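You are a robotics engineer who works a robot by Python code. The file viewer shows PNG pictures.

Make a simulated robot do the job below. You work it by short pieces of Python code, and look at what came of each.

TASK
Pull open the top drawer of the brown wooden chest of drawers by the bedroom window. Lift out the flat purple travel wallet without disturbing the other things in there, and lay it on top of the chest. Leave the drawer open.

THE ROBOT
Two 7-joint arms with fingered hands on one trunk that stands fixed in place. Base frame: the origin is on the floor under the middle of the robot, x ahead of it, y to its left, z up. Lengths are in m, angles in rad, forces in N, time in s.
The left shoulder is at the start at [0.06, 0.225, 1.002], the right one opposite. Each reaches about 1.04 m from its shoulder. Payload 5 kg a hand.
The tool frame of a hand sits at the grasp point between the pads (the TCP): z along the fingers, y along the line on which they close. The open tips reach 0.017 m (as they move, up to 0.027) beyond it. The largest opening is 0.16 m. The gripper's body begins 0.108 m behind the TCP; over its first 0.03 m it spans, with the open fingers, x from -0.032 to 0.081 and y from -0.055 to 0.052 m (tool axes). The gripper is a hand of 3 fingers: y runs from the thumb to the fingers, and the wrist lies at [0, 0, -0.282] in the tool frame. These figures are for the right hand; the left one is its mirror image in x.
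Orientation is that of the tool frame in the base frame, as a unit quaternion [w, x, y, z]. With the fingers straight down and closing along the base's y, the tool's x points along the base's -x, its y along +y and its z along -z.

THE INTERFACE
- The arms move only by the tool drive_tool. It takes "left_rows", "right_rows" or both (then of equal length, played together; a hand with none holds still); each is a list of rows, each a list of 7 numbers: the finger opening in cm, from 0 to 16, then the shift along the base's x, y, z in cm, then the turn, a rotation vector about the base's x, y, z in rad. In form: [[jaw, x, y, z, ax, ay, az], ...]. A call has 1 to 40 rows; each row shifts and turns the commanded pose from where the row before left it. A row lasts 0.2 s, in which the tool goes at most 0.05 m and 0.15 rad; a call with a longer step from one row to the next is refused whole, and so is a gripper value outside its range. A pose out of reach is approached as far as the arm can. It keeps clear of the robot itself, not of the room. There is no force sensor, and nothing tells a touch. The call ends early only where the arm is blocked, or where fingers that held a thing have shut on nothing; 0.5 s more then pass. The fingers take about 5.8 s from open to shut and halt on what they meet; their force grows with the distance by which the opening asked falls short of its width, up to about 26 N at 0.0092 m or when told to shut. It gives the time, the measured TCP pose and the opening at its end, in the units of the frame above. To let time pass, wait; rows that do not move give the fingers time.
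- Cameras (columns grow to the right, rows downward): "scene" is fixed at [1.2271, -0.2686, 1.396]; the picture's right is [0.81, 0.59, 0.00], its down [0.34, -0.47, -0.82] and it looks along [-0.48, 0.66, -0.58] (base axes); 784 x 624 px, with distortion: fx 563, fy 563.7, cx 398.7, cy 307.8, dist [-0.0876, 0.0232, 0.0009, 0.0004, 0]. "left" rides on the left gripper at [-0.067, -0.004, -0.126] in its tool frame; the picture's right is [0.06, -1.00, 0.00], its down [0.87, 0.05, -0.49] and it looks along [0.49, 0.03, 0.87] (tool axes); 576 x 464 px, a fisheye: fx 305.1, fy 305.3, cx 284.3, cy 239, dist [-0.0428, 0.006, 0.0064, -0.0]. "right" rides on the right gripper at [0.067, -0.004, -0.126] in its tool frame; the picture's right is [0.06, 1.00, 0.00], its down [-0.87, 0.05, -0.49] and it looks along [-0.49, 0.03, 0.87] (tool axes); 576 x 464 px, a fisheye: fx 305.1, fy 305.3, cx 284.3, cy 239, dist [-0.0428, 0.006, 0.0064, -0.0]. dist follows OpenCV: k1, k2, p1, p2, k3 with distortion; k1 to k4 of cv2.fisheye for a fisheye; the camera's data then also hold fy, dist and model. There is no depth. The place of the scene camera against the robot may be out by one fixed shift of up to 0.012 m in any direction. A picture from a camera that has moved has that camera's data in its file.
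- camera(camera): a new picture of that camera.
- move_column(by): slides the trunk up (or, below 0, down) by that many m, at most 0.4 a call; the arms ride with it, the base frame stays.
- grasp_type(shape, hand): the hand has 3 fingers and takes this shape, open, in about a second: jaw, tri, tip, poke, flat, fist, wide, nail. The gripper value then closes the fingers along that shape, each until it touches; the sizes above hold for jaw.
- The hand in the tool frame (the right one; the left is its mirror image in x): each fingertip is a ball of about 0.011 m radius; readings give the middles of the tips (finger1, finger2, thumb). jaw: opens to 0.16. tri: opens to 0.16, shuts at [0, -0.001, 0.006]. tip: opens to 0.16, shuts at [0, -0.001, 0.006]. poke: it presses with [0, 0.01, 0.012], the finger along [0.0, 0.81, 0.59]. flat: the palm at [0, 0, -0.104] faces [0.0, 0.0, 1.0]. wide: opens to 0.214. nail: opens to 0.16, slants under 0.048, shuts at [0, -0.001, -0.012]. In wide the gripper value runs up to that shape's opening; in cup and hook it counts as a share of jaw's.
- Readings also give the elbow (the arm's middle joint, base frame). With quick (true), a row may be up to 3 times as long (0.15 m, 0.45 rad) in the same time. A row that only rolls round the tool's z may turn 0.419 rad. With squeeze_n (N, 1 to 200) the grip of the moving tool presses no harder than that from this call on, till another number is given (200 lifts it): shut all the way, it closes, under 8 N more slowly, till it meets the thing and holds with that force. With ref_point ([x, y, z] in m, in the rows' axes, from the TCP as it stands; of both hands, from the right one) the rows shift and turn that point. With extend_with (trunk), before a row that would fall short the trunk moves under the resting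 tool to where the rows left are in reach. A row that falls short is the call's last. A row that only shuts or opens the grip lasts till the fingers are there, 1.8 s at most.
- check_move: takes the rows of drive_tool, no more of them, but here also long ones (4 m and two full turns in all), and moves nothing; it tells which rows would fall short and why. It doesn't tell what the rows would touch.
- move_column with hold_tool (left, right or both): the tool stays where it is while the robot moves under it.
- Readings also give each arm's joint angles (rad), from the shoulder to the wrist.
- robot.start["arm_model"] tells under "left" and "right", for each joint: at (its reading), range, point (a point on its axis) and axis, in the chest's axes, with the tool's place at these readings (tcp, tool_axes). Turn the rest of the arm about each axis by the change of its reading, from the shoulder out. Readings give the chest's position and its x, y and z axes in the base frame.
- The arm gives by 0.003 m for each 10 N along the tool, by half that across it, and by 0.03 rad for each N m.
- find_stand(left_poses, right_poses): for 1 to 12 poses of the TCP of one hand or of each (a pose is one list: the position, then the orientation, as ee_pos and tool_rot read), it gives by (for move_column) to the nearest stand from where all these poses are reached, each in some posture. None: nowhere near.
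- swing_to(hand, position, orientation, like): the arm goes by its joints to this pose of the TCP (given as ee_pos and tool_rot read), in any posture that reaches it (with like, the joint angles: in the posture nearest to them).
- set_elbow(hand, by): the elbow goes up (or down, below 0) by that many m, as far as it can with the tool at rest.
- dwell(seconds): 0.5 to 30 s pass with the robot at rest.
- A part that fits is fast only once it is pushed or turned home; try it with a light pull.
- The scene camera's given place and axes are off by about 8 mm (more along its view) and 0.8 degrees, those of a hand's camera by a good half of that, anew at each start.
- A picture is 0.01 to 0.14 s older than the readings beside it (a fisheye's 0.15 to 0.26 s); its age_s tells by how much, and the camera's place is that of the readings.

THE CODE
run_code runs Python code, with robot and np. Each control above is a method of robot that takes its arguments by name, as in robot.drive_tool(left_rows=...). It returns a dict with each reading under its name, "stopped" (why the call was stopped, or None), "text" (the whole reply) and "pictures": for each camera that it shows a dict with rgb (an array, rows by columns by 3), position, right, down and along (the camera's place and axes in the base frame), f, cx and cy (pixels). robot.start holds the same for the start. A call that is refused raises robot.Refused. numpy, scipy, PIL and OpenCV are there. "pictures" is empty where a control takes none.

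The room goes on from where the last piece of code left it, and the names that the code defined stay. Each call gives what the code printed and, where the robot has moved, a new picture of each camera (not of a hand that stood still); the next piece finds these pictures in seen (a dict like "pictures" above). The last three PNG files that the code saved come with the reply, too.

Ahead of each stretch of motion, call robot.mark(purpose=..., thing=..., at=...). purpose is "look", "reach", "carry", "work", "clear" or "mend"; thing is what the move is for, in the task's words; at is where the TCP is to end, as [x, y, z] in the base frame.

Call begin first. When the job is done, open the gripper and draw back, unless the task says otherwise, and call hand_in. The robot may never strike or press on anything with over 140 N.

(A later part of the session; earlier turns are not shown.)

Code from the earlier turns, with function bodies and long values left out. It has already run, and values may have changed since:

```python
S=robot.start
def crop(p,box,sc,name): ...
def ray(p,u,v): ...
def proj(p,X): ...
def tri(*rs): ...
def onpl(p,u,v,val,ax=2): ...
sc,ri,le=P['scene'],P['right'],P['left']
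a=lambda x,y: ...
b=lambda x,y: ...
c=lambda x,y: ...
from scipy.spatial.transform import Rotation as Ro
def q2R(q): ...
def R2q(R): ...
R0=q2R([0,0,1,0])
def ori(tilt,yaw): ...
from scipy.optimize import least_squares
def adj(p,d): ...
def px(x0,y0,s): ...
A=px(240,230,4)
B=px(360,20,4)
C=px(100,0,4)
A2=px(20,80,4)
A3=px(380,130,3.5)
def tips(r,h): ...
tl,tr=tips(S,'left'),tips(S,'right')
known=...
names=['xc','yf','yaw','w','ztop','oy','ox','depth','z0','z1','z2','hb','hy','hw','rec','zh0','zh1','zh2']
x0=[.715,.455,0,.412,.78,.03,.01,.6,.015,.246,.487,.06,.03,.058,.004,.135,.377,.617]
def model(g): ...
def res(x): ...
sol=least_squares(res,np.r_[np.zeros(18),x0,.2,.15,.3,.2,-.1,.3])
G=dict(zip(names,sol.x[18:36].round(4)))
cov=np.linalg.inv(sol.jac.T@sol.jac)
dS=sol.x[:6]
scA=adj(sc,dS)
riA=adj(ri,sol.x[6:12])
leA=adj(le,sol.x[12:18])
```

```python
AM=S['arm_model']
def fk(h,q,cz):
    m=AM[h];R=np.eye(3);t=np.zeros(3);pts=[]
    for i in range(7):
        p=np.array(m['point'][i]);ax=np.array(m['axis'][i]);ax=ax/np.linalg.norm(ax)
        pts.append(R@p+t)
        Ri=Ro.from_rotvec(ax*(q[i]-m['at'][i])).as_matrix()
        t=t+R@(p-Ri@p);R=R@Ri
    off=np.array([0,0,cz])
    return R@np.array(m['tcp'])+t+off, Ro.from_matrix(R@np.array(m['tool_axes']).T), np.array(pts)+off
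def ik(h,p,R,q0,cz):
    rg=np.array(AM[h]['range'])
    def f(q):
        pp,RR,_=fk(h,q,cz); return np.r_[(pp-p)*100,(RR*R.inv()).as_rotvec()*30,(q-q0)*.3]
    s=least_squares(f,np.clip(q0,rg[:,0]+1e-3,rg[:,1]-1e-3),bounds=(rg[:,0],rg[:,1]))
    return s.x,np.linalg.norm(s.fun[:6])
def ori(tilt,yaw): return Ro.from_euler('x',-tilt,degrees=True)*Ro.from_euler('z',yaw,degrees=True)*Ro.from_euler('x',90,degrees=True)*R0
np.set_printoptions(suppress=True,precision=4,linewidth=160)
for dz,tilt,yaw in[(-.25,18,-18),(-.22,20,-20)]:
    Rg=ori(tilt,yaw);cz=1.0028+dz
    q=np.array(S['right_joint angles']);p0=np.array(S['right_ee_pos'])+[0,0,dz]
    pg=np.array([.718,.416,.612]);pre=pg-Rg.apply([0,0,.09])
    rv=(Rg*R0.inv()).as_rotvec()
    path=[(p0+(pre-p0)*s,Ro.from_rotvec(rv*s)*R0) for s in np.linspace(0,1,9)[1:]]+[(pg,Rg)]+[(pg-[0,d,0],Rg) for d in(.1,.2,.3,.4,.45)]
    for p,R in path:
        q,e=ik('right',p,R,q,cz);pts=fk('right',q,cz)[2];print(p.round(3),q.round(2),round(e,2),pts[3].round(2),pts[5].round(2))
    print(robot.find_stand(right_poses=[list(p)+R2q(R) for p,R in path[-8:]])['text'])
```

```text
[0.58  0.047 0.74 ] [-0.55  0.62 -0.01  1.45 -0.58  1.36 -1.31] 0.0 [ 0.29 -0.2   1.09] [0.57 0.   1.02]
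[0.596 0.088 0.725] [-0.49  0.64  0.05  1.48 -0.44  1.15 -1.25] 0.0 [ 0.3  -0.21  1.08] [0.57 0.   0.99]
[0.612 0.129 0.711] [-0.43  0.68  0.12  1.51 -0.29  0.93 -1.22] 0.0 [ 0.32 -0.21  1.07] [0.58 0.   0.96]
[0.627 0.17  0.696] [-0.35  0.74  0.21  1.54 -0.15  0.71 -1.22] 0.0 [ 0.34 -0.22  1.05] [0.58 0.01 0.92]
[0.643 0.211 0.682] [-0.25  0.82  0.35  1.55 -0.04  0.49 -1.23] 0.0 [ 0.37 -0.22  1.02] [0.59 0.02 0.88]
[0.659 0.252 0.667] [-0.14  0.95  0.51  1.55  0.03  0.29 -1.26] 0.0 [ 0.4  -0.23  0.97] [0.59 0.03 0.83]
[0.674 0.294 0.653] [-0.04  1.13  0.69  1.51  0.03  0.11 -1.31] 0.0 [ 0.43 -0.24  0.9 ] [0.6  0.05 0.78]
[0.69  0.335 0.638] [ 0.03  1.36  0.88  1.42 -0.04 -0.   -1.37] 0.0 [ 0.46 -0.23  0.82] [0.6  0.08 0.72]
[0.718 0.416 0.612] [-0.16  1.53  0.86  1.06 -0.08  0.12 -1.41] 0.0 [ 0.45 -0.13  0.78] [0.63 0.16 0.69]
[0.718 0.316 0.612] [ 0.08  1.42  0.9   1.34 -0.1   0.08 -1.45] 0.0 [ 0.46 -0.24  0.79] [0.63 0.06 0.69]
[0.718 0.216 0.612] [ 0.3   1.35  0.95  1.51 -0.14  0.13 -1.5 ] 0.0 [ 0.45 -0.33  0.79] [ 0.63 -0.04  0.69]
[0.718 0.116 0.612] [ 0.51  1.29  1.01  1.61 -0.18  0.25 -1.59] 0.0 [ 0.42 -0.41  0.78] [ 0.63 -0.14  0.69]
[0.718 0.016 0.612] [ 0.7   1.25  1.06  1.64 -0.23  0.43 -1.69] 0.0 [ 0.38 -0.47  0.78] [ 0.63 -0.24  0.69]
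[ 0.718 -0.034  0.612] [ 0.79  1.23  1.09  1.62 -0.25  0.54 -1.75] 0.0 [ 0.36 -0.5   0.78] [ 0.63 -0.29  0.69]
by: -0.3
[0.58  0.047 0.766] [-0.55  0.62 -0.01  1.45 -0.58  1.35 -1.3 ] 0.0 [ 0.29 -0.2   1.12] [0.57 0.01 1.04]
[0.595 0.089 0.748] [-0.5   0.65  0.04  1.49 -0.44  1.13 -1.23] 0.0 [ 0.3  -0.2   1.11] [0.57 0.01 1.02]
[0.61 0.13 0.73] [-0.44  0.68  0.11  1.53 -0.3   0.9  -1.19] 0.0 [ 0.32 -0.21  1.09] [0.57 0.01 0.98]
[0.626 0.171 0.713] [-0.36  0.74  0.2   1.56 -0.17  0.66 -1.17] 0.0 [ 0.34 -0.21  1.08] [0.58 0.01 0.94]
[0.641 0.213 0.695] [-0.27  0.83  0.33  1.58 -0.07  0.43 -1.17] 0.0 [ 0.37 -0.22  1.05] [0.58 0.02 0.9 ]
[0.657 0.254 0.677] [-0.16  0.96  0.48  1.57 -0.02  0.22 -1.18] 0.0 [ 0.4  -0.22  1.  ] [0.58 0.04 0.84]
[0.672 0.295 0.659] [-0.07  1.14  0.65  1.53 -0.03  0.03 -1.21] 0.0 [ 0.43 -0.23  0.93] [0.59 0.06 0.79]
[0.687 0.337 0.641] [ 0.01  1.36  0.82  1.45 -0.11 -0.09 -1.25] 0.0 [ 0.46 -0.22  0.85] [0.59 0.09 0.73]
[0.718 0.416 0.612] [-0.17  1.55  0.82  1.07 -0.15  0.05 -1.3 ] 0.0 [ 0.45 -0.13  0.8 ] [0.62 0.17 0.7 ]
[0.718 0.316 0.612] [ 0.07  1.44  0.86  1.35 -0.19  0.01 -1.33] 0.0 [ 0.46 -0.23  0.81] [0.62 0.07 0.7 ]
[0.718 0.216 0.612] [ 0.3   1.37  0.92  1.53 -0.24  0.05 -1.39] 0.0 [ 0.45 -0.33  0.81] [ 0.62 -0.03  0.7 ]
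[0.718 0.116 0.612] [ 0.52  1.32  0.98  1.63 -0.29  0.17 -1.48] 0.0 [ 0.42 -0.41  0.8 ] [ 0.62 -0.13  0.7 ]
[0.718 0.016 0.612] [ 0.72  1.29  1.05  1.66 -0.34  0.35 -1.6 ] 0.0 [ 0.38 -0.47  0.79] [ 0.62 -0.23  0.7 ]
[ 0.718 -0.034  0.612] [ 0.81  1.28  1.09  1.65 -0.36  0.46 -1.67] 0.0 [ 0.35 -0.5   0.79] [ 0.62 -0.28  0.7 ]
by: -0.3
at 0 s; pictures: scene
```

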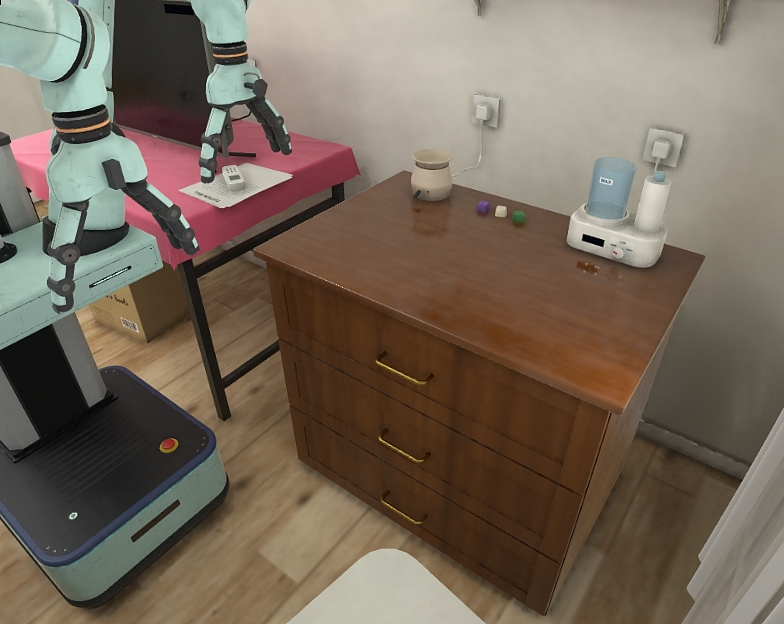

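```python
for dz,tilt,yaw in[(-.3,25,-15),(-.3,30,-18),(-.3,20,-12),(-.28,25,-18),(-.3,25,-12)]:
    print(dz,tilt,yaw)
    Rg=ori(tilt,yaw);cz=1.0028+dz
    q=np.array(S['right_joint angles']);p0=np.array(S['right_ee_pos'])+[0,0,dz]
    pg=np.array([.718,.416,.612]);pre=pg-Rg.apply([0,0,.09])
    rv=(Rg*R0.inv()).as_rotvec()
    path=[(p0+(pre-p0)*s,Ro.from_rotvec(rv*s)*R0) for s in np.linspace(0,1,9)[1:]]+[(pg,Rg)]+[(pg-[0,d,0],Rg) for d in(.1,.2,.4)]
    for i,(p,R) in enumerate(path):
        q,e=ik('right',p,R,q,cz);pts=fk('right',q,cz)[2]
        if i>6:print(p.round(3),q.round(2),round(e,2),pts[3].round(2),pts[5].round(2))
    print(robot.find_stand(right_poses=[list(p)+R2q(R) for p,R in path[-8:]])['text'])
q=np.array(S['left_joint angles'])
for dz in(-.1,-.2,-.3):
    q,e=ik('left',np.array(S['left_ee_pos']),R0,q,1.0028+dz);print(q,e,fk('left',q,1.0028+dz)[2][3])
print('bed',onpl(riA,145,150,0),onpl(riA,142,150,.3),onpl(riA,103,150,.5), onpl(riA,60,150,.6))
print('tv',onpl(scA,212,148,.78),onpl(scA,115,122,.78),onpl(leA,170,410,.78))
```

```text
-0.3 25 -15
[0.695 0.337 0.649] [-0.15  1.15  0.66  1.31  0.06  0.25 -1.35] 0.0 [ 0.43 -0.19  0.86] [0.62 0.09 0.76]
[0.718 0.416 0.612] [-0.32  1.36  0.6   0.96  0.02  0.35 -1.35] 0.0 [ 0.43 -0.1   0.8 ] [0.64 0.17 0.73]
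[0.718 0.316 0.612] [-0.08  1.23  0.7   1.27  0.02  0.28 -1.42] 0.0 [ 0.44 -0.21  0.82] [0.65 0.07 0.73]
[0.718 0.216 0.612] [ 0.14  1.14  0.79  1.45 -0.01  0.3  -1.51] 0.0 [ 0.44 -0.3   0.83] [ 0.65 -0.03  0.73]
[0.718 0.016 0.612] [ 0.56  1.02  0.91  1.59 -0.07  0.56 -1.74] 0.0 [ 0.38 -0.44  0.83] [ 0.65 -0.23  0.73]
by: -0.2
-0.3 30 -18
[0.69  0.342 0.655] [-0.27  1.08  0.52  1.33 -0.01  0.22 -1.16] 0.0 [ 0.41 -0.17  0.89] [0.6  0.11 0.79]
[0.718 0.416 0.612] [-0.41  1.3   0.47  0.98 -0.04  0.32 -1.18] 0.0 [ 0.42 -0.09  0.83] [0.63 0.18 0.75]
[0.718 0.316 0.612] [-0.17  1.16  0.58  1.29 -0.05  0.23 -1.25] 0.0 [ 0.43 -0.19  0.86] [0.63 0.08 0.75]
[0.718 0.216 0.612] [ 0.06  1.06  0.69  1.49 -0.08  0.24 -1.34] 0.0 [ 0.43 -0.28  0.86] [ 0.63 -0.02  0.75]
[0.718 0.016 0.612] [ 0.52  0.95  0.88  1.64 -0.13  0.46 -1.6 ] 0.0 [ 0.37 -0.43  0.85] [ 0.63 -0.22  0.75]
by: -0.2
-0.3 20 -12
[0.699 0.333 0.642] [-0.06  1.24  0.78  1.27  0.11  0.31 -1.54] 0.0 [ 0.45 -0.21  0.82] [0.64 0.07 0.74]
[0.718 0.416 0.612] [-0.26  1.42  0.71  0.92  0.08  0.41 -1.53] 0.0 [ 0.44 -0.12  0.77] [0.66 0.16 0.71]
[0.718 0.316 0.612] [-0.02  1.3   0.79  1.23  0.08  0.35 -1.6 ] 0.0 [ 0.45 -0.22  0.79] [0.66 0.06 0.71]
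[0.718 0.216 0.612] [ 0.2   1.21  0.85  1.41  0.06  0.39 -1.67] 0.0 [ 0.44 -0.31  0.8 ] [ 0.66 -0.04  0.71]
[0.718 0.016 0.612] [ 0.58  1.08  0.93  1.53 -0.01  0.67 -1.87] 0.0 [ 0.38 -0.44  0.8 ] [ 0.66 -0.24  0.71]
by: -0.2
-0.28 25 -18
[0.69  0.338 0.648] [-0.14  1.17  0.67  1.38  0.01  0.1  -1.25] 0.0 [ 0.43 -0.2   0.87] [0.6  0.1  0.76]
[0.718 0.416 0.612] [-0.3   1.37  0.62  1.03 -0.03  0.21 -1.27] 0.0 [ 0.43 -0.11  0.82] [0.63 0.17 0.73]
[0.718 0.316 0.612] [-0.06  1.25  0.72  1.32 -0.05  0.15 -1.32] 0.0 [ 0.45 -0.21  0.83] [0.63 0.07 0.73]
[0.718 0.216 0.612] [ 0.17  1.17  0.81  1.51 -0.09  0.18 -1.4 ] 0.0 [ 0.44 -0.31  0.84] [ 0.63 -0.03  0.73]
[0.718 0.016 0.612] [ 0.61  1.07  0.96  1.65 -0.16  0.43 -1.64] 0.0 [ 0.38 -0.45  0.83] [ 0.63 -0.23  0.73]
by: -0.2
-0.3 25 -12
[0.699 0.336 0.649] [-0.16  1.17  0.65  1.23  0.08  0.37 -1.44] 0.0 [ 0.43 -0.19  0.85] [0.64 0.09 0.77]
[0.718 0.416 0.612] [-0.33  1.38  0.59  0.88  0.04  0.47 -1.43] 0.01 [ 0.43 -0.1   0.8 ] [0.66 0.17 0.73]
[0.718 0.316 0.612] [-0.1   1.24  0.68  1.2   0.05  0.39 -1.51] 0.0 [ 0.45 -0.2   0.82] [0.66 0.07 0.73]
[0.718 0.216 0.612] [ 0.12  1.14  0.76  1.39  0.04  0.42 -1.6 ] 0.0 [ 0.44 -0.29  0.83] [ 0.66 -0.03  0.73]
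[0.718 0.016 0.612] [ 0.51  1.01  0.86  1.53 -0.02  0.67 -1.82] 0.0 [ 0.38 -0.43  0.83] [ 0.66 -0.23  0.73]
by: -0.2
[ 0.2292 -0.1926  0.1579  1.8554 -0.8617  1.7523  0.99  ] 0.003274548891770403 [0.0231 0.3485 1.2852]
[ 0.2189 -0.1594  0.2355  1.5549 -1.0696  2.1597  0.7784] 0.005517547530632041 [0.0361 0.3491 1.1861]
[ 0.2197 -0.0419  0.3702  1.1494 -1.6476  2.8358  0.2761] 0.03465248048941123 [0.0819 0.3539 1.0846]
bed [ 0.761  -0.5465  0.    ] [ 0.6907 -0.4109  0.3   ] [ 0.6383 -0.4213  0.5   ] [ 0.6065 -0.4771  0.6   ]
tv [-0.2707  0.7526  0.78  ] [-0.8141  0.7311  0.78  ] [-0.2414  0.7095  0.78  ]
at 0 s; pictures: scene
```

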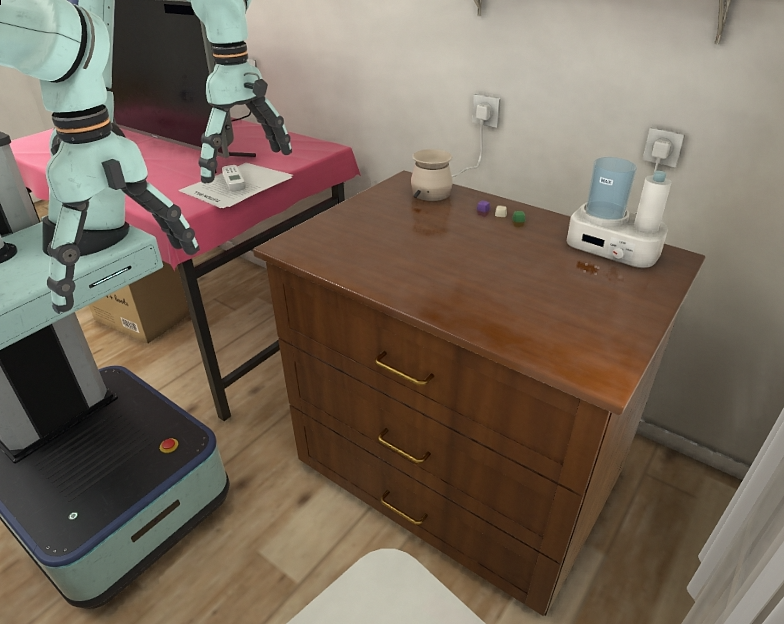

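```python
cur={'left':None,'right':None}
def state(r):
    global last; last=r
    for h in cur: cur[h]=(np.array(r[h+'_ee_pos']),q2R(r[h+'_tool_rot']))
def rows_from(path,p,R):
    out=[]
    for pp,RR,j in path:
        out.append([float(j)]+[float(v) for v in (pp-p)*100]+[float(v) for v in (RR*R.inv()).as_rotvec()]);p,R=pp,RR
    return out
def ease(n):
    s=np.linspace(0,1,n+1)[1:]; return s*s*(3-2*s)
def bez(ps,s):
    ps=[np.array(p,float) for p in ps]
    while len(ps)>1: ps=[a+(b-a)*s for a,b in zip(ps,ps[1:])]
    return ps[0]
def seg(ps,Ra,Rb,n,jaw):
    rv=(Rb*Ra.inv()).as_rotvec()
    return [(bez(ps,s),Ro.from_rotvec(rv*s)*Ra,jaw) for s in ease(n)]
Rg=ori(25,-14);pg=np.array([.718,.412,.613]);pre=pg-Rg.apply([0,0,.07])
robot.mark(purpose='reach',thing='handle of the top drawer',at=[float(v) for v in pg])
r=robot.move_column(by=-0.23,hold_tool='left');print(r['text']);state(r)
p,R=cur['right']
rows=rows_from(seg([p,pre-Rg.apply([0,0,.12]),pre],R,Rg,20,4.0),p,R)
ck=robot.check_move(right_rows=rows+[[4]+list((pg-pre)*100)+[0,0,0],[4,0,-40,0,0,0,0]]);print(ck)
```

```text
time_s: 3.9
left_ee_pos: [0.3787, 0.3749, 1.0019]
left_tool_rot: [0.0, 0.0, 1.0, 0.0]
left_gripper_width: 0.1599
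left_shape: jaw
left_fingertips: [[-0.0155, 0.0916, 0.0063], [0.0153, 0.0911, 0.0059], [0.0004, -0.0921, 0.0054]]
left_joint angles: [0.216, -0.134, 0.267, 1.443, -1.175, 2.314, 0.684]
left_elbow: [0.044, 0.3485, 1.1541]
right_ee_pos: [0.5644, 0.007, 0.7745]
right_tool_rot: [0.0, 0.0, 1.0, -0.001]
right_gripper_width: 0.1601
right_shape: jaw
right_fingertips: [[0.0149, 0.0899, 0.0067], [-0.0147, 0.0895, 0.0072], [0.0003, -0.0917, 0.0053]]
right_joint angles: [-0.595, 0.606, -0.059, 1.424, -0.733, 1.559, -1.388]
right_elbow: [0.28, -0.196, 1.1107]
trunk travel left (down, up): [-0.16, 0.43]
chest position: [0.0004, -0.0004, 0.7731]
chest axes: [[1.0, 0.0, -0.0001], [0.0, 1.0, -0.0001], [0.0001, 0.0001, 1.0]]
{'stopped': None, 'text': 'every row is in reach\nright fingertips at the last pose, as now bent (base frame): [[0.706, 0.059, 0.69], [0.735, 0.052, 0.693], [0.72, -0.023, 0.527]]', 'every row is in reach': '', 'right fingertips at the last pose, as now bent (base frame)': [[0.706, 0.059, 0.69], [0.735, 0.052, 0.693], [0.72, -0.023, 0.527]], 'pictures': {}}
at 4 s; pictures: scene, right
```

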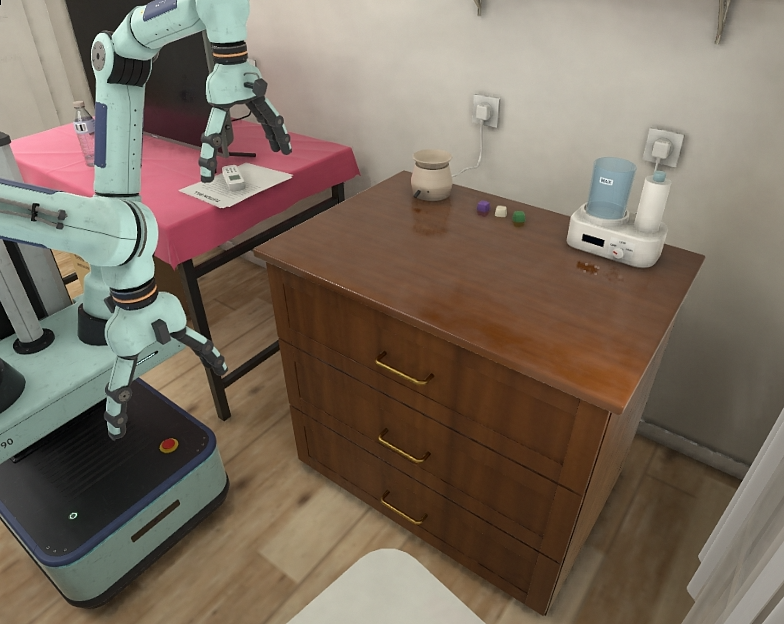

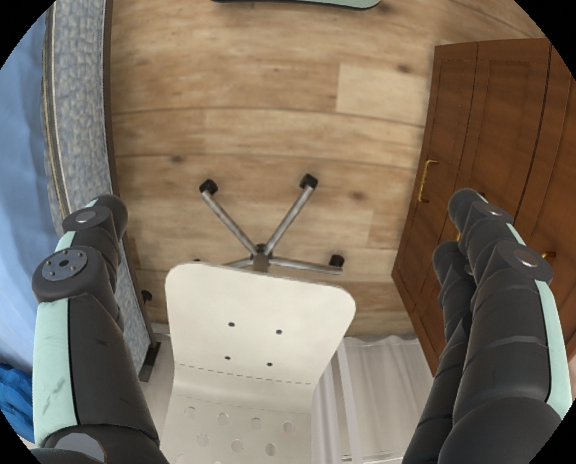

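```python
r1=dict(last); seen1=dict(seen)
r=robot.drive_tool(right_rows=rows);print(r['text']);state(r)
```

```text
time_s: 8.1
left_ee_pos: [0.3787, 0.3751, 1.0015]
left_tool_rot: [0.0, 0.0, 1.0, 0.0]
left_gripper_width: 0.1599
left_shape: jaw
left_fingertips: [[-0.0155, 0.0916, 0.0063], [0.0153, 0.0911, 0.0059], [0.0004, -0.0921, 0.0054]]
left_joint angles: [0.216, -0.134, 0.267, 1.445, -1.175, 2.313, 0.686]
left_elbow: [0.044, 0.3485, 1.1541]
right_ee_pos: [0.7031, 0.3507, 0.6396]
right_tool_rot: [0.103, 0.065, 0.838, 0.532]
right_gripper_width: 0.0397
right_shape: jaw
right_fingertips: [[0.0153, 0.0308, 0.0058], [-0.0154, 0.0297, 0.0059], [0.0002, -0.0322, 0.005]]
right_joint angles: [-0.113, 1.326, 0.716, 1.23, -0.044, 0.23, -1.389]
right_elbow: [0.4536, -0.1835, 0.8631]
right joints allow a turn about the tool's z of: [5.411, -2.443]
trunk travel left (down, up): [-0.16, 0.43]
chest position: [0.0004, -0.0004, 0.7732]
chest axes: [[1.0, 0.0, -0.0001], [0.0, 1.0, -0.0002], [0.0001, 0.0002, 1.0]]
at 8 s; pictures: scene, right
```

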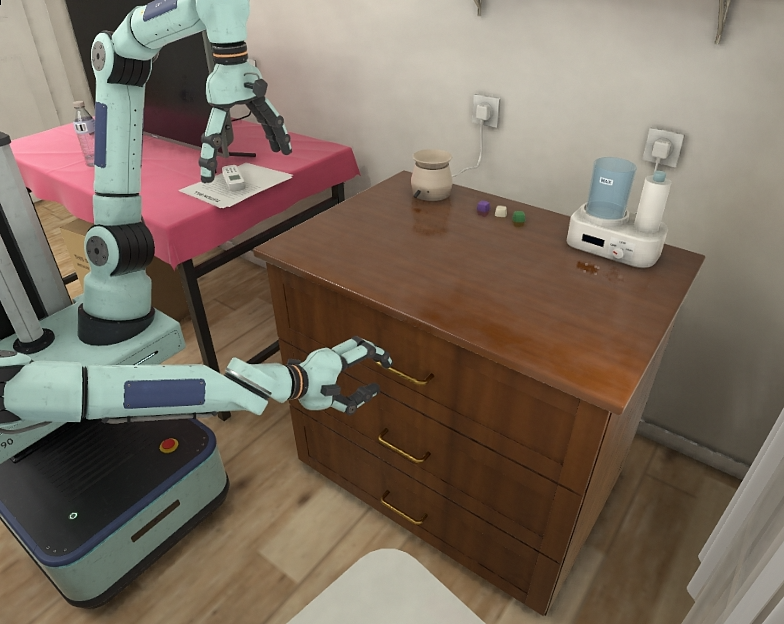

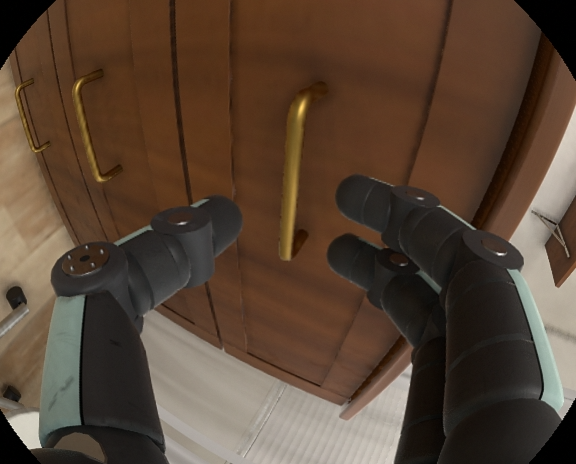

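```python
r2=dict(last); seen2=dict(seen)
crop(seen['right'],(230,60,390,290),5,'a.png'); crop(seen['scene'],(330,320,450,420),8,'b.png')
h=seen['right']
for X,ob in model(sol.x[18:36])[8:]: print(X.round(4),proj(h,X).round(1))
print(proj(h,tips(last,'right')), proj(scA,tips(last,'right')))
print(tri(ray(h,298,105),ray(scA,*A(551,522))),tri(ray(h,285.5,256),ray(scA,*A(733,611))))
print(tri(ray(h,320,90),ray(scA,*A(578,490))),tri(ray(h,302.5,235),ray(scA,*A(769,579))))
```

```text
[0.6577 0.4389 0.6141] [[313.8  87.9]]
[0.7792 0.439  0.6141] [[297.5 228.7]]
[0.6577 0.4389 0.3738] [[102.   72.7]]
[0.7792 0.439  0.3738] [[119.7 165.4]]
[0.6577 0.4389 0.1329] [[33.7 79.8]]
[0.7792 0.439  0.1329] [[ 49.2 141.7]]
[0.6608 0.4087 0.6141] [[294.  102.7]]
[0.7761 0.4088 0.6141] [[282.1 248. ]]
[0.6608 0.4087 0.3738] [[80.  84.2]]
[0.7761 0.4088 0.3738] [[101.1 175.3]]
[0.6608 0.4087 0.1329] [[19.2 88.5]]
[0.7761 0.4088 0.1329] [[ 35.7 148.3]]
[[352.2494 202.8969]
 [340.3115 257.7177]
 [218.1962 224.6366]] [[376.5542 356.2614]
 [386.371  363.2574]
 [373.4397 388.4388]]
(array([0.6621, 0.408 , 0.6159]), [0.0011, 0.0011]) (array([0.7793, 0.4049, 0.6189]), [0.0003, 0.0003])
(array([0.6585, 0.4356, 0.618 ]), [0.0017, 0.0017]) (array([0.7809, 0.4347, 0.6199]), [0.0009, 0.0009])
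at 8 s; pictures: a.png, b.png
```

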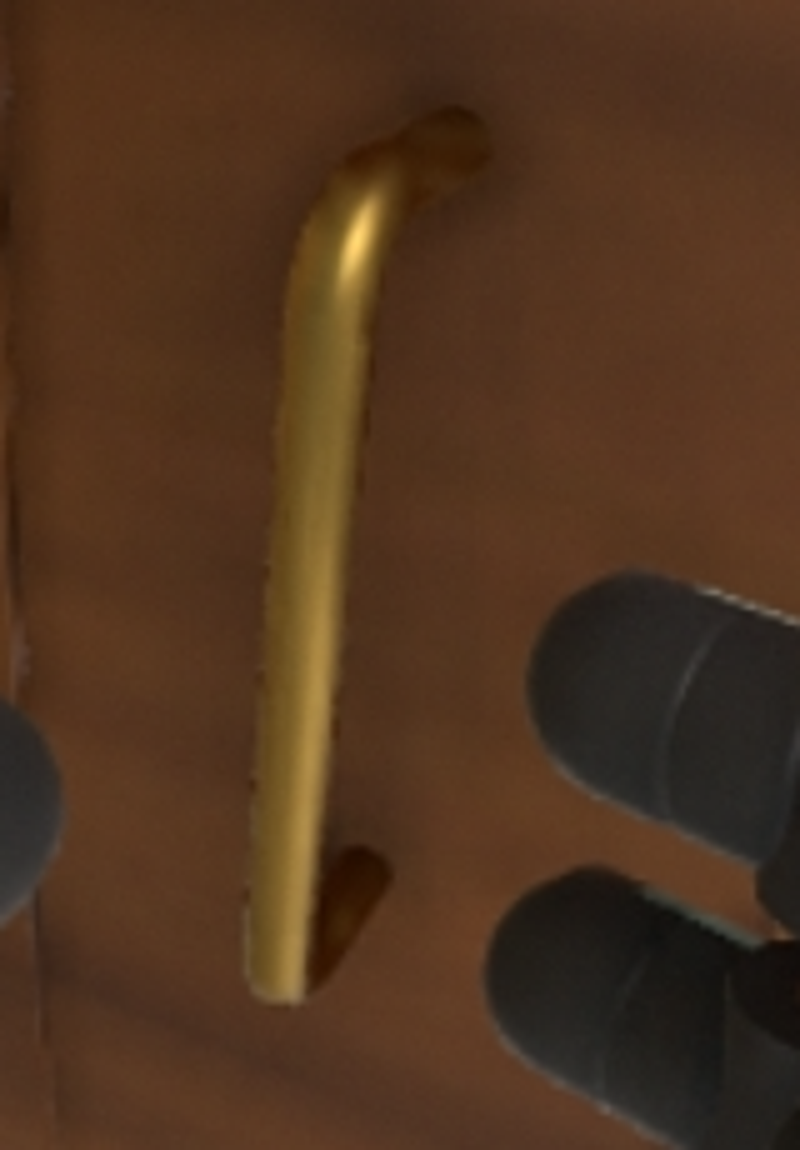

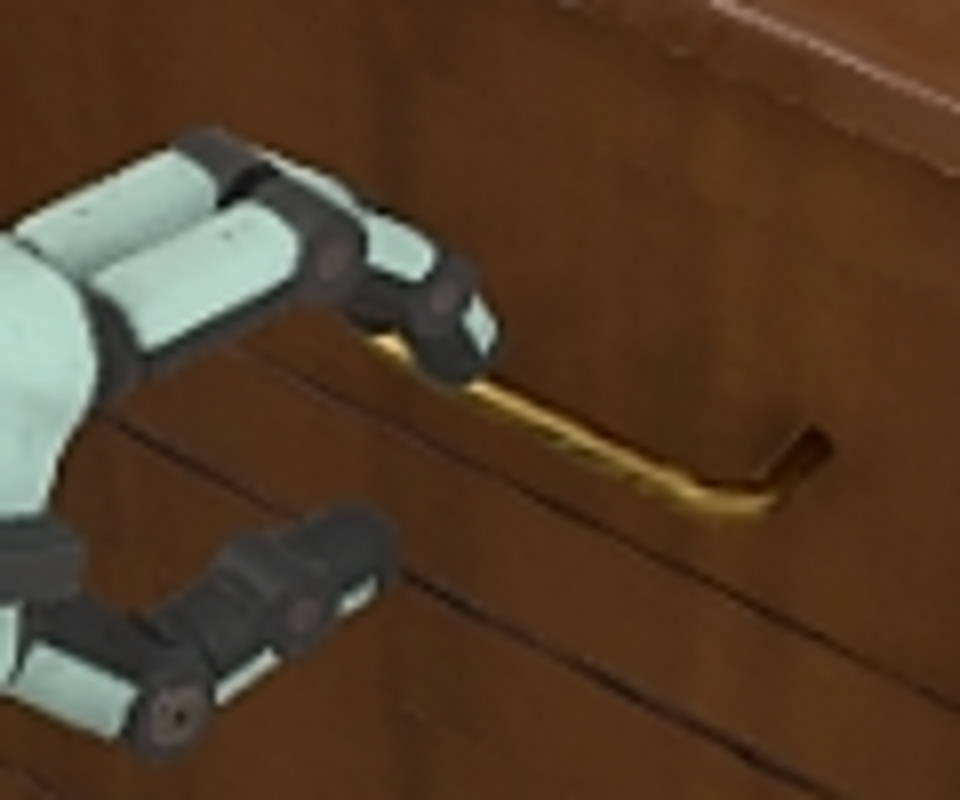

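```python
def adjh(p,d):  # error in the camera's own axes
    M=np.array([p['right'],p['down'],p['along']]).T
    return adj(p,np.r_[M@d[:3],M@d[3:]])
H=px(230,60,5);A4=px(330,320,8)
t2=tips(r2,'right')
obs2={8:H(455,147),9:H(363,876),10:(101,73),11:(119,169),14:H(338,232),15:H(277,975)}
def res(x):
    cams={'s':adj(sc,x[:6]),'r':adjh(ri,x[6:12]),'l':adjh(le,x[12:18]),'h':adjh(seen2['right'],x[6:12])}
    r=list(x[:3]/.008)+list(x[3:6]/.01)+list(x[6:9]/.003)+list(x[9:12]/.006)+list(x[12:15]/.003)+list(x[15:18]/.006)
    for X,uv in known+[(t2[1],A4(457,348)),(t2[2],A4(360,545))]: r+=list((proj(cams['s'],X)[0]-uv)/1.2)
    for X,uv in [(t2[0],H(636,682)),(t2[1],H(585,968)),(t2[2],(220,220))]: r+=list((proj(cams['h'],X)[0]-uv)/2.)
    for i,(X,ob) in enumerate(model(x[18:36])):
        ob=dict(ob)
        if i in obs2: ob['h']=obs2[i]
        for k,uv in ob.items(): r+=list((proj(cams[k],X)[0]-uv)/(1.2 if k=='h' else 0.7))
    return np.array(r)
sol2=least_squares(res,np.r_[np.zeros(18),sol.x[18:36]])
print(sol2.fun.round(1)); print(sol2.x[:18].round(4).reshape(3,6)); print({k:float(v) for k,v in zip(names,sol2.x[18:36].round(4))})
cov=np.linalg.inv(sol2.jac.T@sol2.jac);print(np.sqrt(np.diag(cov))[18:36].round(4))
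dS,dR,dL=sol2.x[:18].reshape(3,6); scA=adj(sc,dS)
hA=adjh(seen2['right'],dR)
print(tri(ray(hA,*H(312,560)),ray(scA,*A(640,573))))
```

```text
[-0.  -2.2 -1.2 -0.6  0.1  0.2 -0.2  0.4  1.6 -1.  -1.2  0.5  0.7 -0.6  0.   0.5  0.6  0.1 -0.4 -0.2  0.2 -0.7 -0.1 -0.6  0.7  0.9 -1.   1.3  0.4 -0.4  0.
 -0.4 -0.6  0.2  0.5  0.5 -0.5  0.4 -0.3  0.   0.4  0.5  0.2 -0.2  0.4 -0.2 -0.  -0.  -0.3 -0.5  0.4 -0.1  0.8  0.  -0.8  0.7  0.5  0.7  0.3 -0.1 -0.   0.4
  0.1 -0.3 -0.4 -0.7  0.5 -0.6 -1.7 -0.2 -1.2 -0.   0.7  0.4 -0.4 -0.5  0.4  0.2 -0.4  0.  -0.3  0.3  0.1 -0.2 -0.3  1.7  0.6 -0.6  0.5  0.   0.4  0.1  0.5
 -0.2 -0.1  0.6 -0.7 -0.1  1.3 -0.1 -0.8 -0.   0.7  0.1 -0.6  0.4  0.4 -0.5 -0.1 -0.4 -0.2 -1.  -0.6  0.5  0.4 -0.   0.1 -0.1 -0.1 -0.7]
[[-0.0001 -0.0174 -0.01   -0.0056  0.0008  0.0015]
 [-0.0006  0.0012  0.0048 -0.0059 -0.0071  0.003 ]
 [ 0.0021 -0.0017  0.      0.0027  0.0034  0.0007]]
{'xc': 0.7218, 'yf': 0.4348, 'yaw': -0.0035, 'w': 0.4059, 'ztop': 0.7534, 'oy': 0.0167, 'ox': 0.0176, 'depth': 0.5683, 'z0': 0.0248, 'z1': 0.2536, 'z2': 0.4931, 'hb': 0.0607, 'hy': 0.0325, 'hw': 0.0571, 'rec': -0.002, 'zh0': 0.1403, 'zh1': 0.3798, 'zh2': 0.6182}
[0.0009 0.0024 0.003  0.0017 0.0018 0.0025 0.0017 0.0039 0.005  0.0043 0.0032 0.0005 0.002  0.0005 0.0019 0.003  0.002  0.0008]
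(array([0.7163, 0.4118, 0.6093]), [0.0044, 0.0044])
at 8 s; pictures: none, as the robot has not moved
```

```python
pg=np.array([.7205,.406,.6165])
robot.mark(purpose='reach',thing='handle of the top drawer',at=[float(v) for v in pg])
p,R=cur['right']
path=seg([p,pg],R,R,7,2.2)
path=[(a,b,j) for (a,b,_),j in zip(path,[4,4,3.6,3.2,2.7,2.3,2.0])]
rows=rows_from(path,p,R)+[[0,0,0,0,0,0,0]]
r=robot.drive_tool(right_rows=rows);state(r)
def show(r,h='right'):
    print(r['stopped']); print('\n'.join(l for l in r['text'].split('\n') if not l.startswith('left' if h=='right' else 'right')))
show(r)
```

```text
None
time_s: 11.8
right_ee_pos: [0.7195, 0.4071, 0.6164]
right_tool_rot: [0.102, 0.064, 0.838, 0.532]
right_gripper_width: 0.0023
right_shape: jaw
right_fingertips: [[0.0146, -0.0001, 0.0029], [-0.0145, 0.0006, 0.0029], [0.0002, -0.0096, 0.0007]]
right_joint angles: [-0.241, 1.47, 0.695, 0.956, -0.075, 0.33, -1.405]
right_elbow: [0.4485, -0.1173, 0.8244]
right joints allow a turn about the tool's z of: [5.236, -2.094]
trunk travel left (down, up): [-0.16, 0.43]
chest position: [0.0006, -0.0002, 0.7731]
chest axes: [[1.0, 0.0003, -0.0004], [-0.0003, 1.0, -0.0004], [0.0004, 0.0004, 1.0]]
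at 12 s; pictures: scene, right
```

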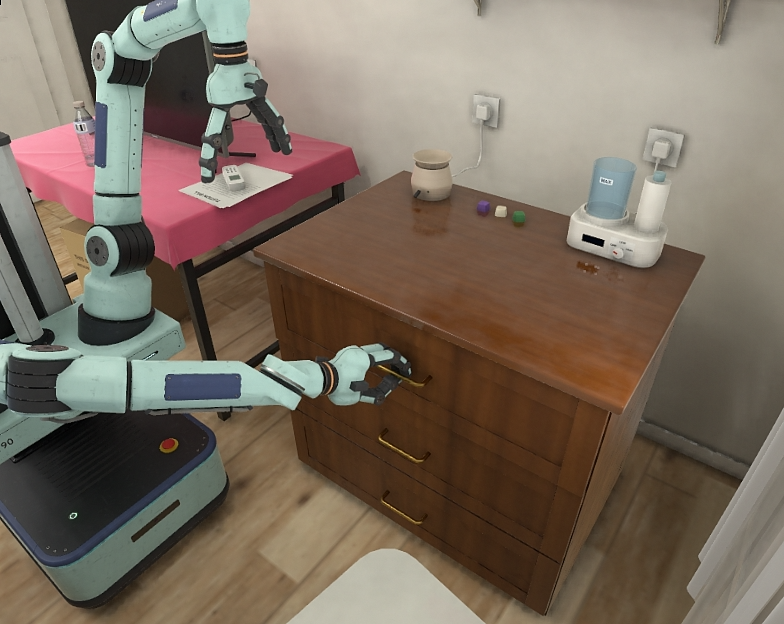

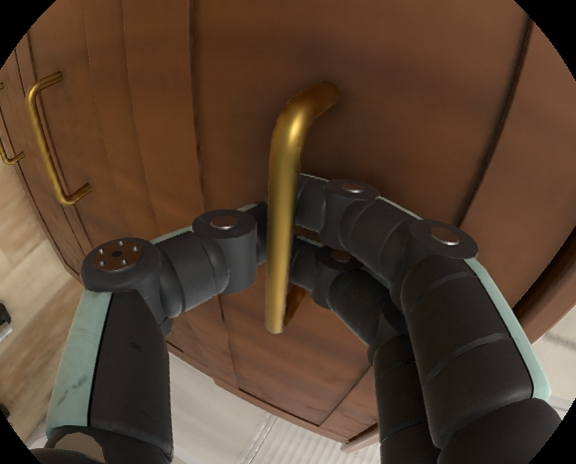

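```python
p,R=cur['right']
pe=p+[0,-0.26,0]
robot.mark(purpose='work',thing='top drawer',at=[float(v) for v in pe])
rows=rows_from(seg([p,pe],R,R,20,0),p,R)
r=robot.drive_tool(right_rows=rows);state(r);show(r)
lc=robot.camera(camera='left')['pictures']['left'];crop(lc,(0,0,576,464),2,'a.png')
```

```text
None
time_s: 16.2
right_ee_pos: [0.7195, 0.1482, 0.616]
right_tool_rot: [0.103, 0.063, 0.838, 0.532]
right_gripper_width: 0.0
right_shape: jaw
right_fingertips: [[0.0148, 0.0001, 0.0022], [-0.0149, -0.0007, 0.0039], [-0.0007, -0.0088, 0.0017]]
right_joint angles: [0.337, 1.223, 0.855, 1.499, -0.131, 0.358, -1.602]
right_elbow: [0.4321, -0.3564, 0.8428]
right joints allow a turn about the tool's z of: [5.76, -2.094]
trunk travel left (down, up): [-0.16, 0.43]
chest position: [0.0006, -0.0003, 0.7735]
chest axes: [[1.0, 0.0, -0.0004], [0.0, 1.0, -0.0002], [0.0004, 0.0002, 1.0]]
at 16 s; pictures: scene, right, a.png
```

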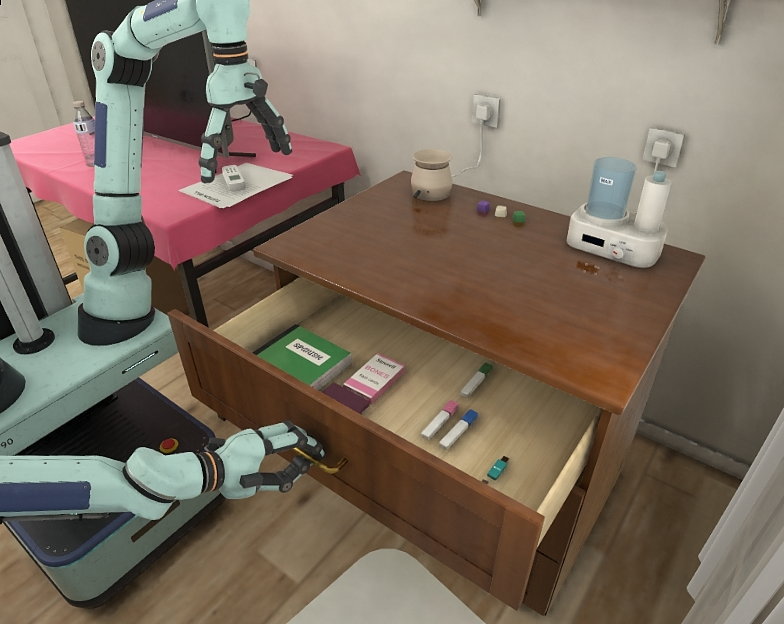

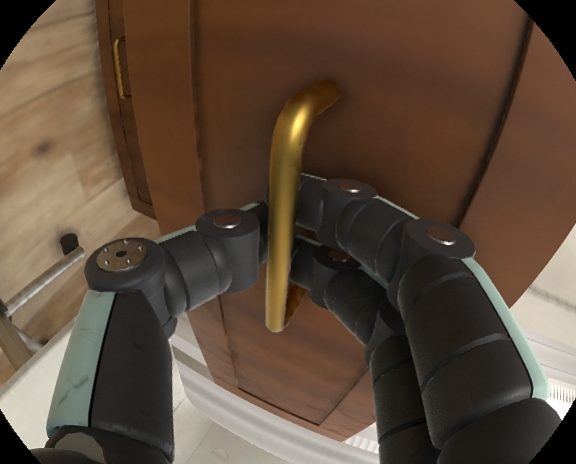

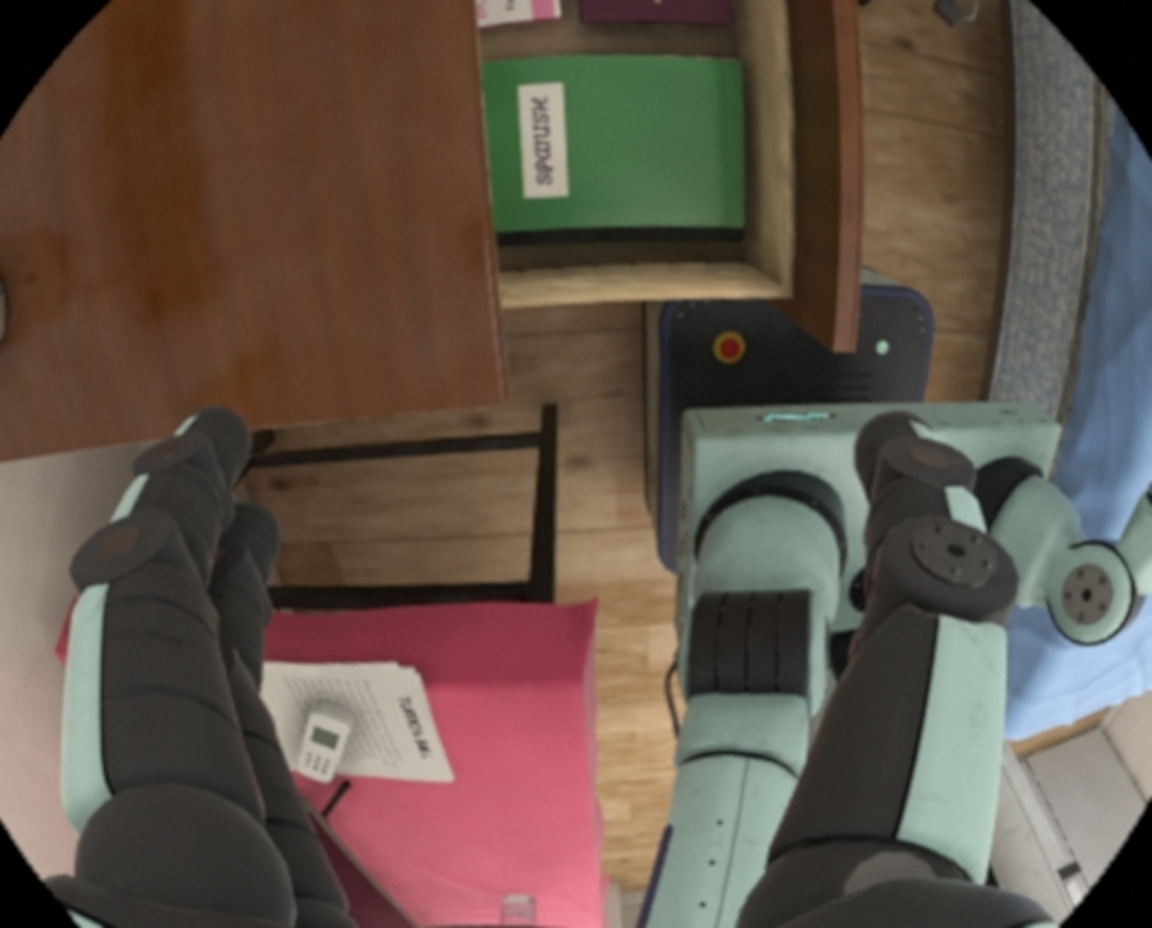

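```python
seen3=dict(seen); lc3=lc
crop(seen['scene'],(290,330,430,440),8,'a.png'); crop(lc,(220,0,440,80),5,'b.png'); crop(seen['scene'],(400,340,620,540),5,'c.png')
```

```text
at 16 s; pictures: a.png, b.png, c.png
```

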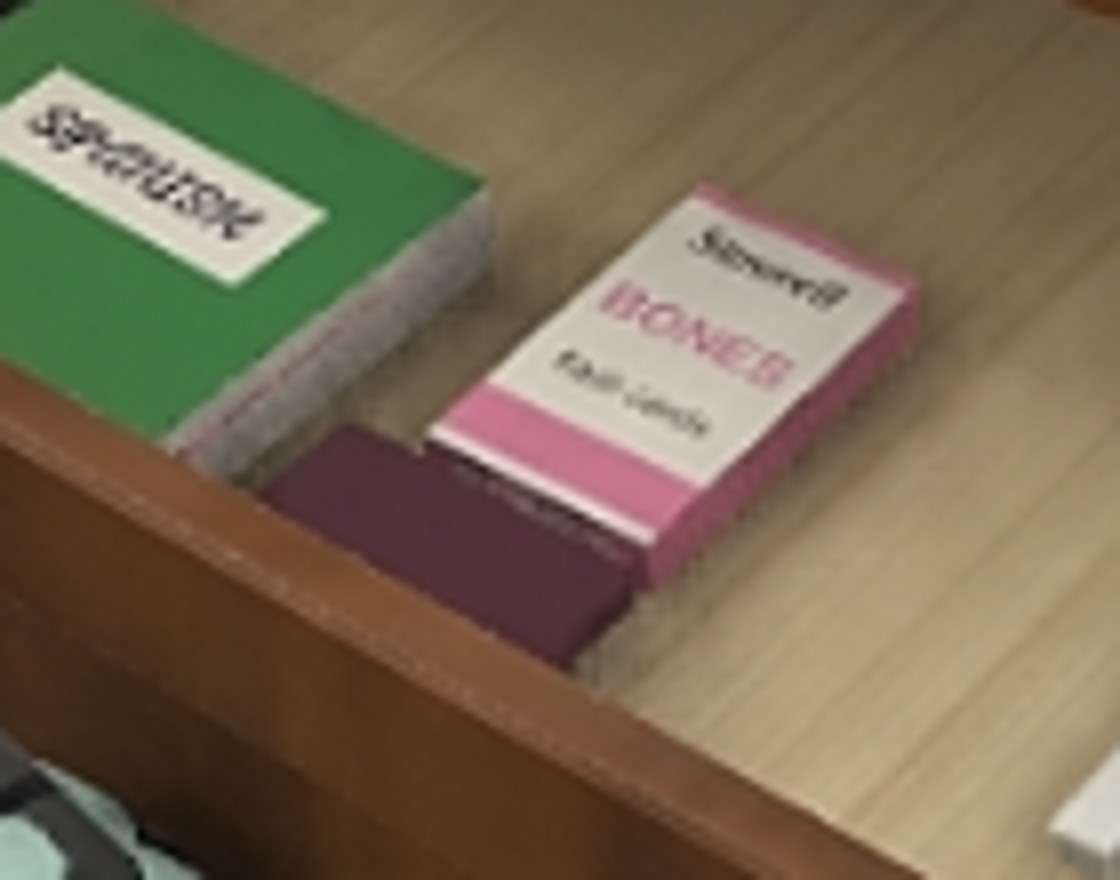

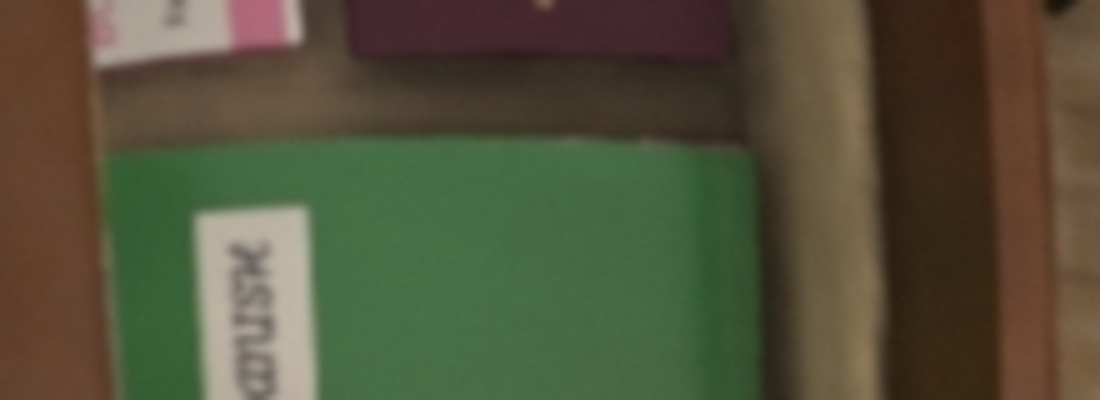

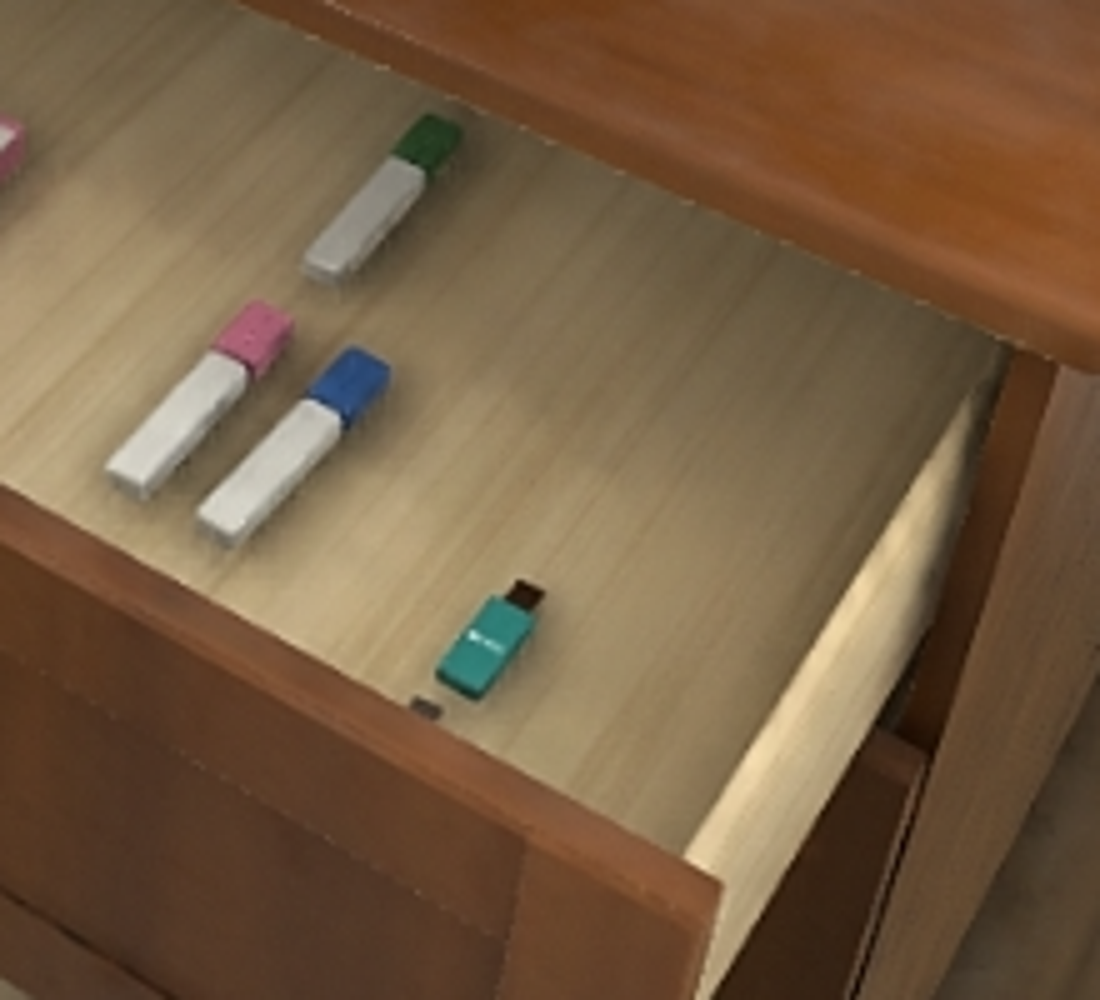

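```python
lA=adjh(lc3,dL);A5=px(290,330,8);L=px(220,0,5);L2=px(0,0,2);A6=px(400,340,5)
s_=lambda *a:ray(scA,*A5(*a)); l_=lambda *a:ray(lA,*L(*a))
print('label',tri(s_(328,213),l_(195,214)),tri(s_(233,288),l_(308,206)))
print('cards',tri(s_(424,436),l_(302,42)))
print('wallet',tri(s_(346,420),l_(352,50)))
print('front top corner in',tri(ray(scA,174,308.5),ray(lA,*L2(836,351))),'out',tri(ray(scA,168,312),ray(lA,*L2(856,351))))
for z in (.60,.61,.62,.63):
    print(z,'wallet',onpl(scA,*A5(346,420),z),onpl(scA,*A5(634,572),z),onpl(lA,*L(352,50),z),onpl(lA,*L(732,55),z),'book',onpl(lA,*L(755,150),z),onpl(lA,*L(400,137),z),onpl(scA,*A5(487,185),z))
for z in (.64,.66,.68): print('wall',onpl(lA,*L2(793,297),z),onpl(scA,*A6(975,400),z),onpl(lA,*L2(520,306),z),onpl(scA,260,301,z))
```

```text
label (array([0.53  , 0.4049, 0.5602]), [0.0015, 0.0015]) (array([0.5299, 0.365 , 0.5604]), [0.0011, 0.0011])
cards (array([0.6007, 0.3626, 0.5459]), [0.0014, 0.0014])
wallet (array([0.5915, 0.3444, 0.5609]), [0.0024, 0.0024])
front top corner in (array([0.3183, 0.1819, 0.7333]), [0.0005, 0.0005]) out (array([0.3194, 0.1662, 0.7345]), [0.0012, 0.0012])
0.6 wallet [0.6205 0.3125 0.6   ] [0.7134 0.3133 0.6   ] [0.583  0.3478 0.6   ] [0.5838 0.2186 0.6   ] book [0.5471 0.2128 0.6   ] [0.5489 0.3341 0.6   ] [0.5899 0.4044 0.6   ]
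0.61 wallet [0.6282 0.3049 0.61  ] [0.7199 0.3057 0.61  ] [0.5804 0.3482 0.61  ] [0.5812 0.2214 0.61  ] book [0.5452 0.2158 0.61  ] [0.547  0.3347 0.61  ] [0.598  0.3957 0.61  ]
0.62 wallet [0.6359 0.2973 0.62  ] [0.7265 0.2981 0.62  ] [0.5778 0.3486 0.62  ] [0.5786 0.2242 0.62  ] book [0.5433 0.2187 0.62  ] [0.545  0.3354 0.62  ] [0.6061 0.3869 0.62  ]
0.63 wallet [0.6436 0.2896 0.63  ] [0.733  0.2905 0.63  ] [0.5752 0.349  0.63  ] [0.576  0.2271 0.63  ] book [0.5414 0.2217 0.63  ] [0.5431 0.336  0.63  ] [0.6142 0.3781 0.63  ]
wall [0.3364 0.1827 0.64  ] [1.0987 0.4826 0.64  ] [0.3357 0.413  0.64  ] [0.3306 0.3877 0.64  ]
wall [0.3409 0.1904 0.66  ] [1.1021 0.462  0.66  ] [0.3402 0.4111 0.66  ] [0.3547 0.3697 0.66  ]
wall [0.3454 0.198  0.68  ] [1.1055 0.4414 0.68  ] [0.3448 0.4093 0.68  ] [0.3787 0.3516 0.68  ]
at 16 s; pictures: none, as the robot has not moved
```

```python
for z in (.52,.53,.54,.55,.56):
    print(z,'wallet',onpl(scA,*A5(346,420),z),onpl(scA,*A5(634,572),z),onpl(scA,*A5(632,605),z),onpl(lA,*L(352,56),z),onpl(lA,*L(732,60),z))
    print('    book',onpl(lA,*L(755,150),z),onpl(lA,*L(400,137),z),onpl(scA,*A5(487,185),z),onpl(scA,*A5(490,262),z),'cards',onpl(scA,*A5(915,280),z),onpl(scA,*A5(915,335),z),onpl(scA,*A5(648,548),z))
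print('wall',tri(ray(scA,*A6(850,610)),ray(scA,*A6(850,611)))) if 0 else None
for u,v in[(260,301),(230,320),(290,282)]: print(onpl(scA,u,v,.336,0))
print('front wall foot',onpl(lA,*L2(748,262),.53),onpl(lA,*L2(738,30),.53),'top',onpl(lA,*L2(793,297),.645),onpl(lA,*L2(793,100),.645))
def enh(p,box,s,name,g=1.8):
    a=(255*(p['rgb']/255.)**(1/g)).astype(np.uint8); crop({'rgb':a},box,s,name)
enh(lc3,(270,0,440,190),6,'a.png');enh(seen3['scene'],(310,370,390,425),14,'b.png')
```

```text
0.52 wallet [0.5588 0.3734 0.52  ] [0.6611 0.3743 0.52  ] [0.6684 0.3644 0.52  ] [0.601  0.3449 0.52  ] [0.6024 0.196  0.52  ]
    book [0.5625 0.1892 0.52  ] [0.5645 0.3289 0.52  ] [0.5251 0.4747 0.52  ] [0.5482 0.4486 0.52  ] cards [0.6532 0.5149 0.52  ] [0.667  0.4957 0.52  ] [0.6585 0.3837 0.52  ]
0.53 wallet [0.5665 0.3658 0.53  ] [0.6677 0.3667 0.53  ] [0.6748 0.3569 0.53  ] [0.5985 0.3453 0.53  ] [0.5998 0.1989 0.53  ]
    book [0.5606 0.1922 0.53  ] [0.5625 0.3296 0.53  ] [0.5332 0.4659 0.53  ] [0.5561 0.4401 0.53  ] cards [0.6599 0.5057 0.53  ] [0.6735 0.4866 0.53  ] [0.6651 0.376  0.53  ]
0.54 wallet [0.5742 0.3582 0.54  ] [0.6742 0.3591 0.54  ] [0.6813 0.3493 0.54  ] [0.5959 0.3457 0.54  ] [0.5973 0.2017 0.54  ]
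    book [0.5586 0.1951 0.54  ] [0.5606 0.3302 0.54  ] [0.5413 0.4571 0.54  ] [0.5639 0.4316 0.54  ] cards [0.6665 0.4964 0.54  ] [0.68   0.4776 0.54  ] [0.6717 0.3682 0.54  ]
0.55 wallet [0.5819 0.3506 0.55  ] [0.6807 0.3515 0.55  ] [0.6877 0.3418 0.55  ] [0.5934 0.3461 0.55  ] [0.5947 0.2045 0.55  ]
    book [0.5567 0.1981 0.55  ] [0.5587 0.3309 0.55  ] [0.5494 0.4484 0.55  ] [0.5717 0.4231 0.55  ] cards [0.6731 0.4872 0.55  ] [0.6864 0.4686 0.55  ] [0.6782 0.3605 0.55  ]
0.56 wallet [0.5896 0.3429 0.56  ] [0.6873 0.3438 0.56  ] [0.6942 0.3343 0.56  ] [0.5908 0.3464 0.56  ] [0.5921 0.2074 0.56  ]
    book [0.5548 0.201  0.56  ] [0.5567 0.3315 0.56  ] [0.5575 0.4396 0.56  ] [0.5796 0.4147 0.56  ] cards [0.6797 0.4779 0.56  ] [0.6929 0.4596 0.56  ] [0.6848 0.3528 0.56  ]
[0.336  0.3837 0.6445]
[0.336  0.2939 0.6439]
[0.336  0.4816 0.6452]
front wall foot [0.3481 0.1916 0.53  ] [0.5932 0.1938 0.53  ] top [0.3375 0.1847 0.645 ] [0.5072 0.1844 0.645 ]
at 16 s; pictures: a.png, b.png
```

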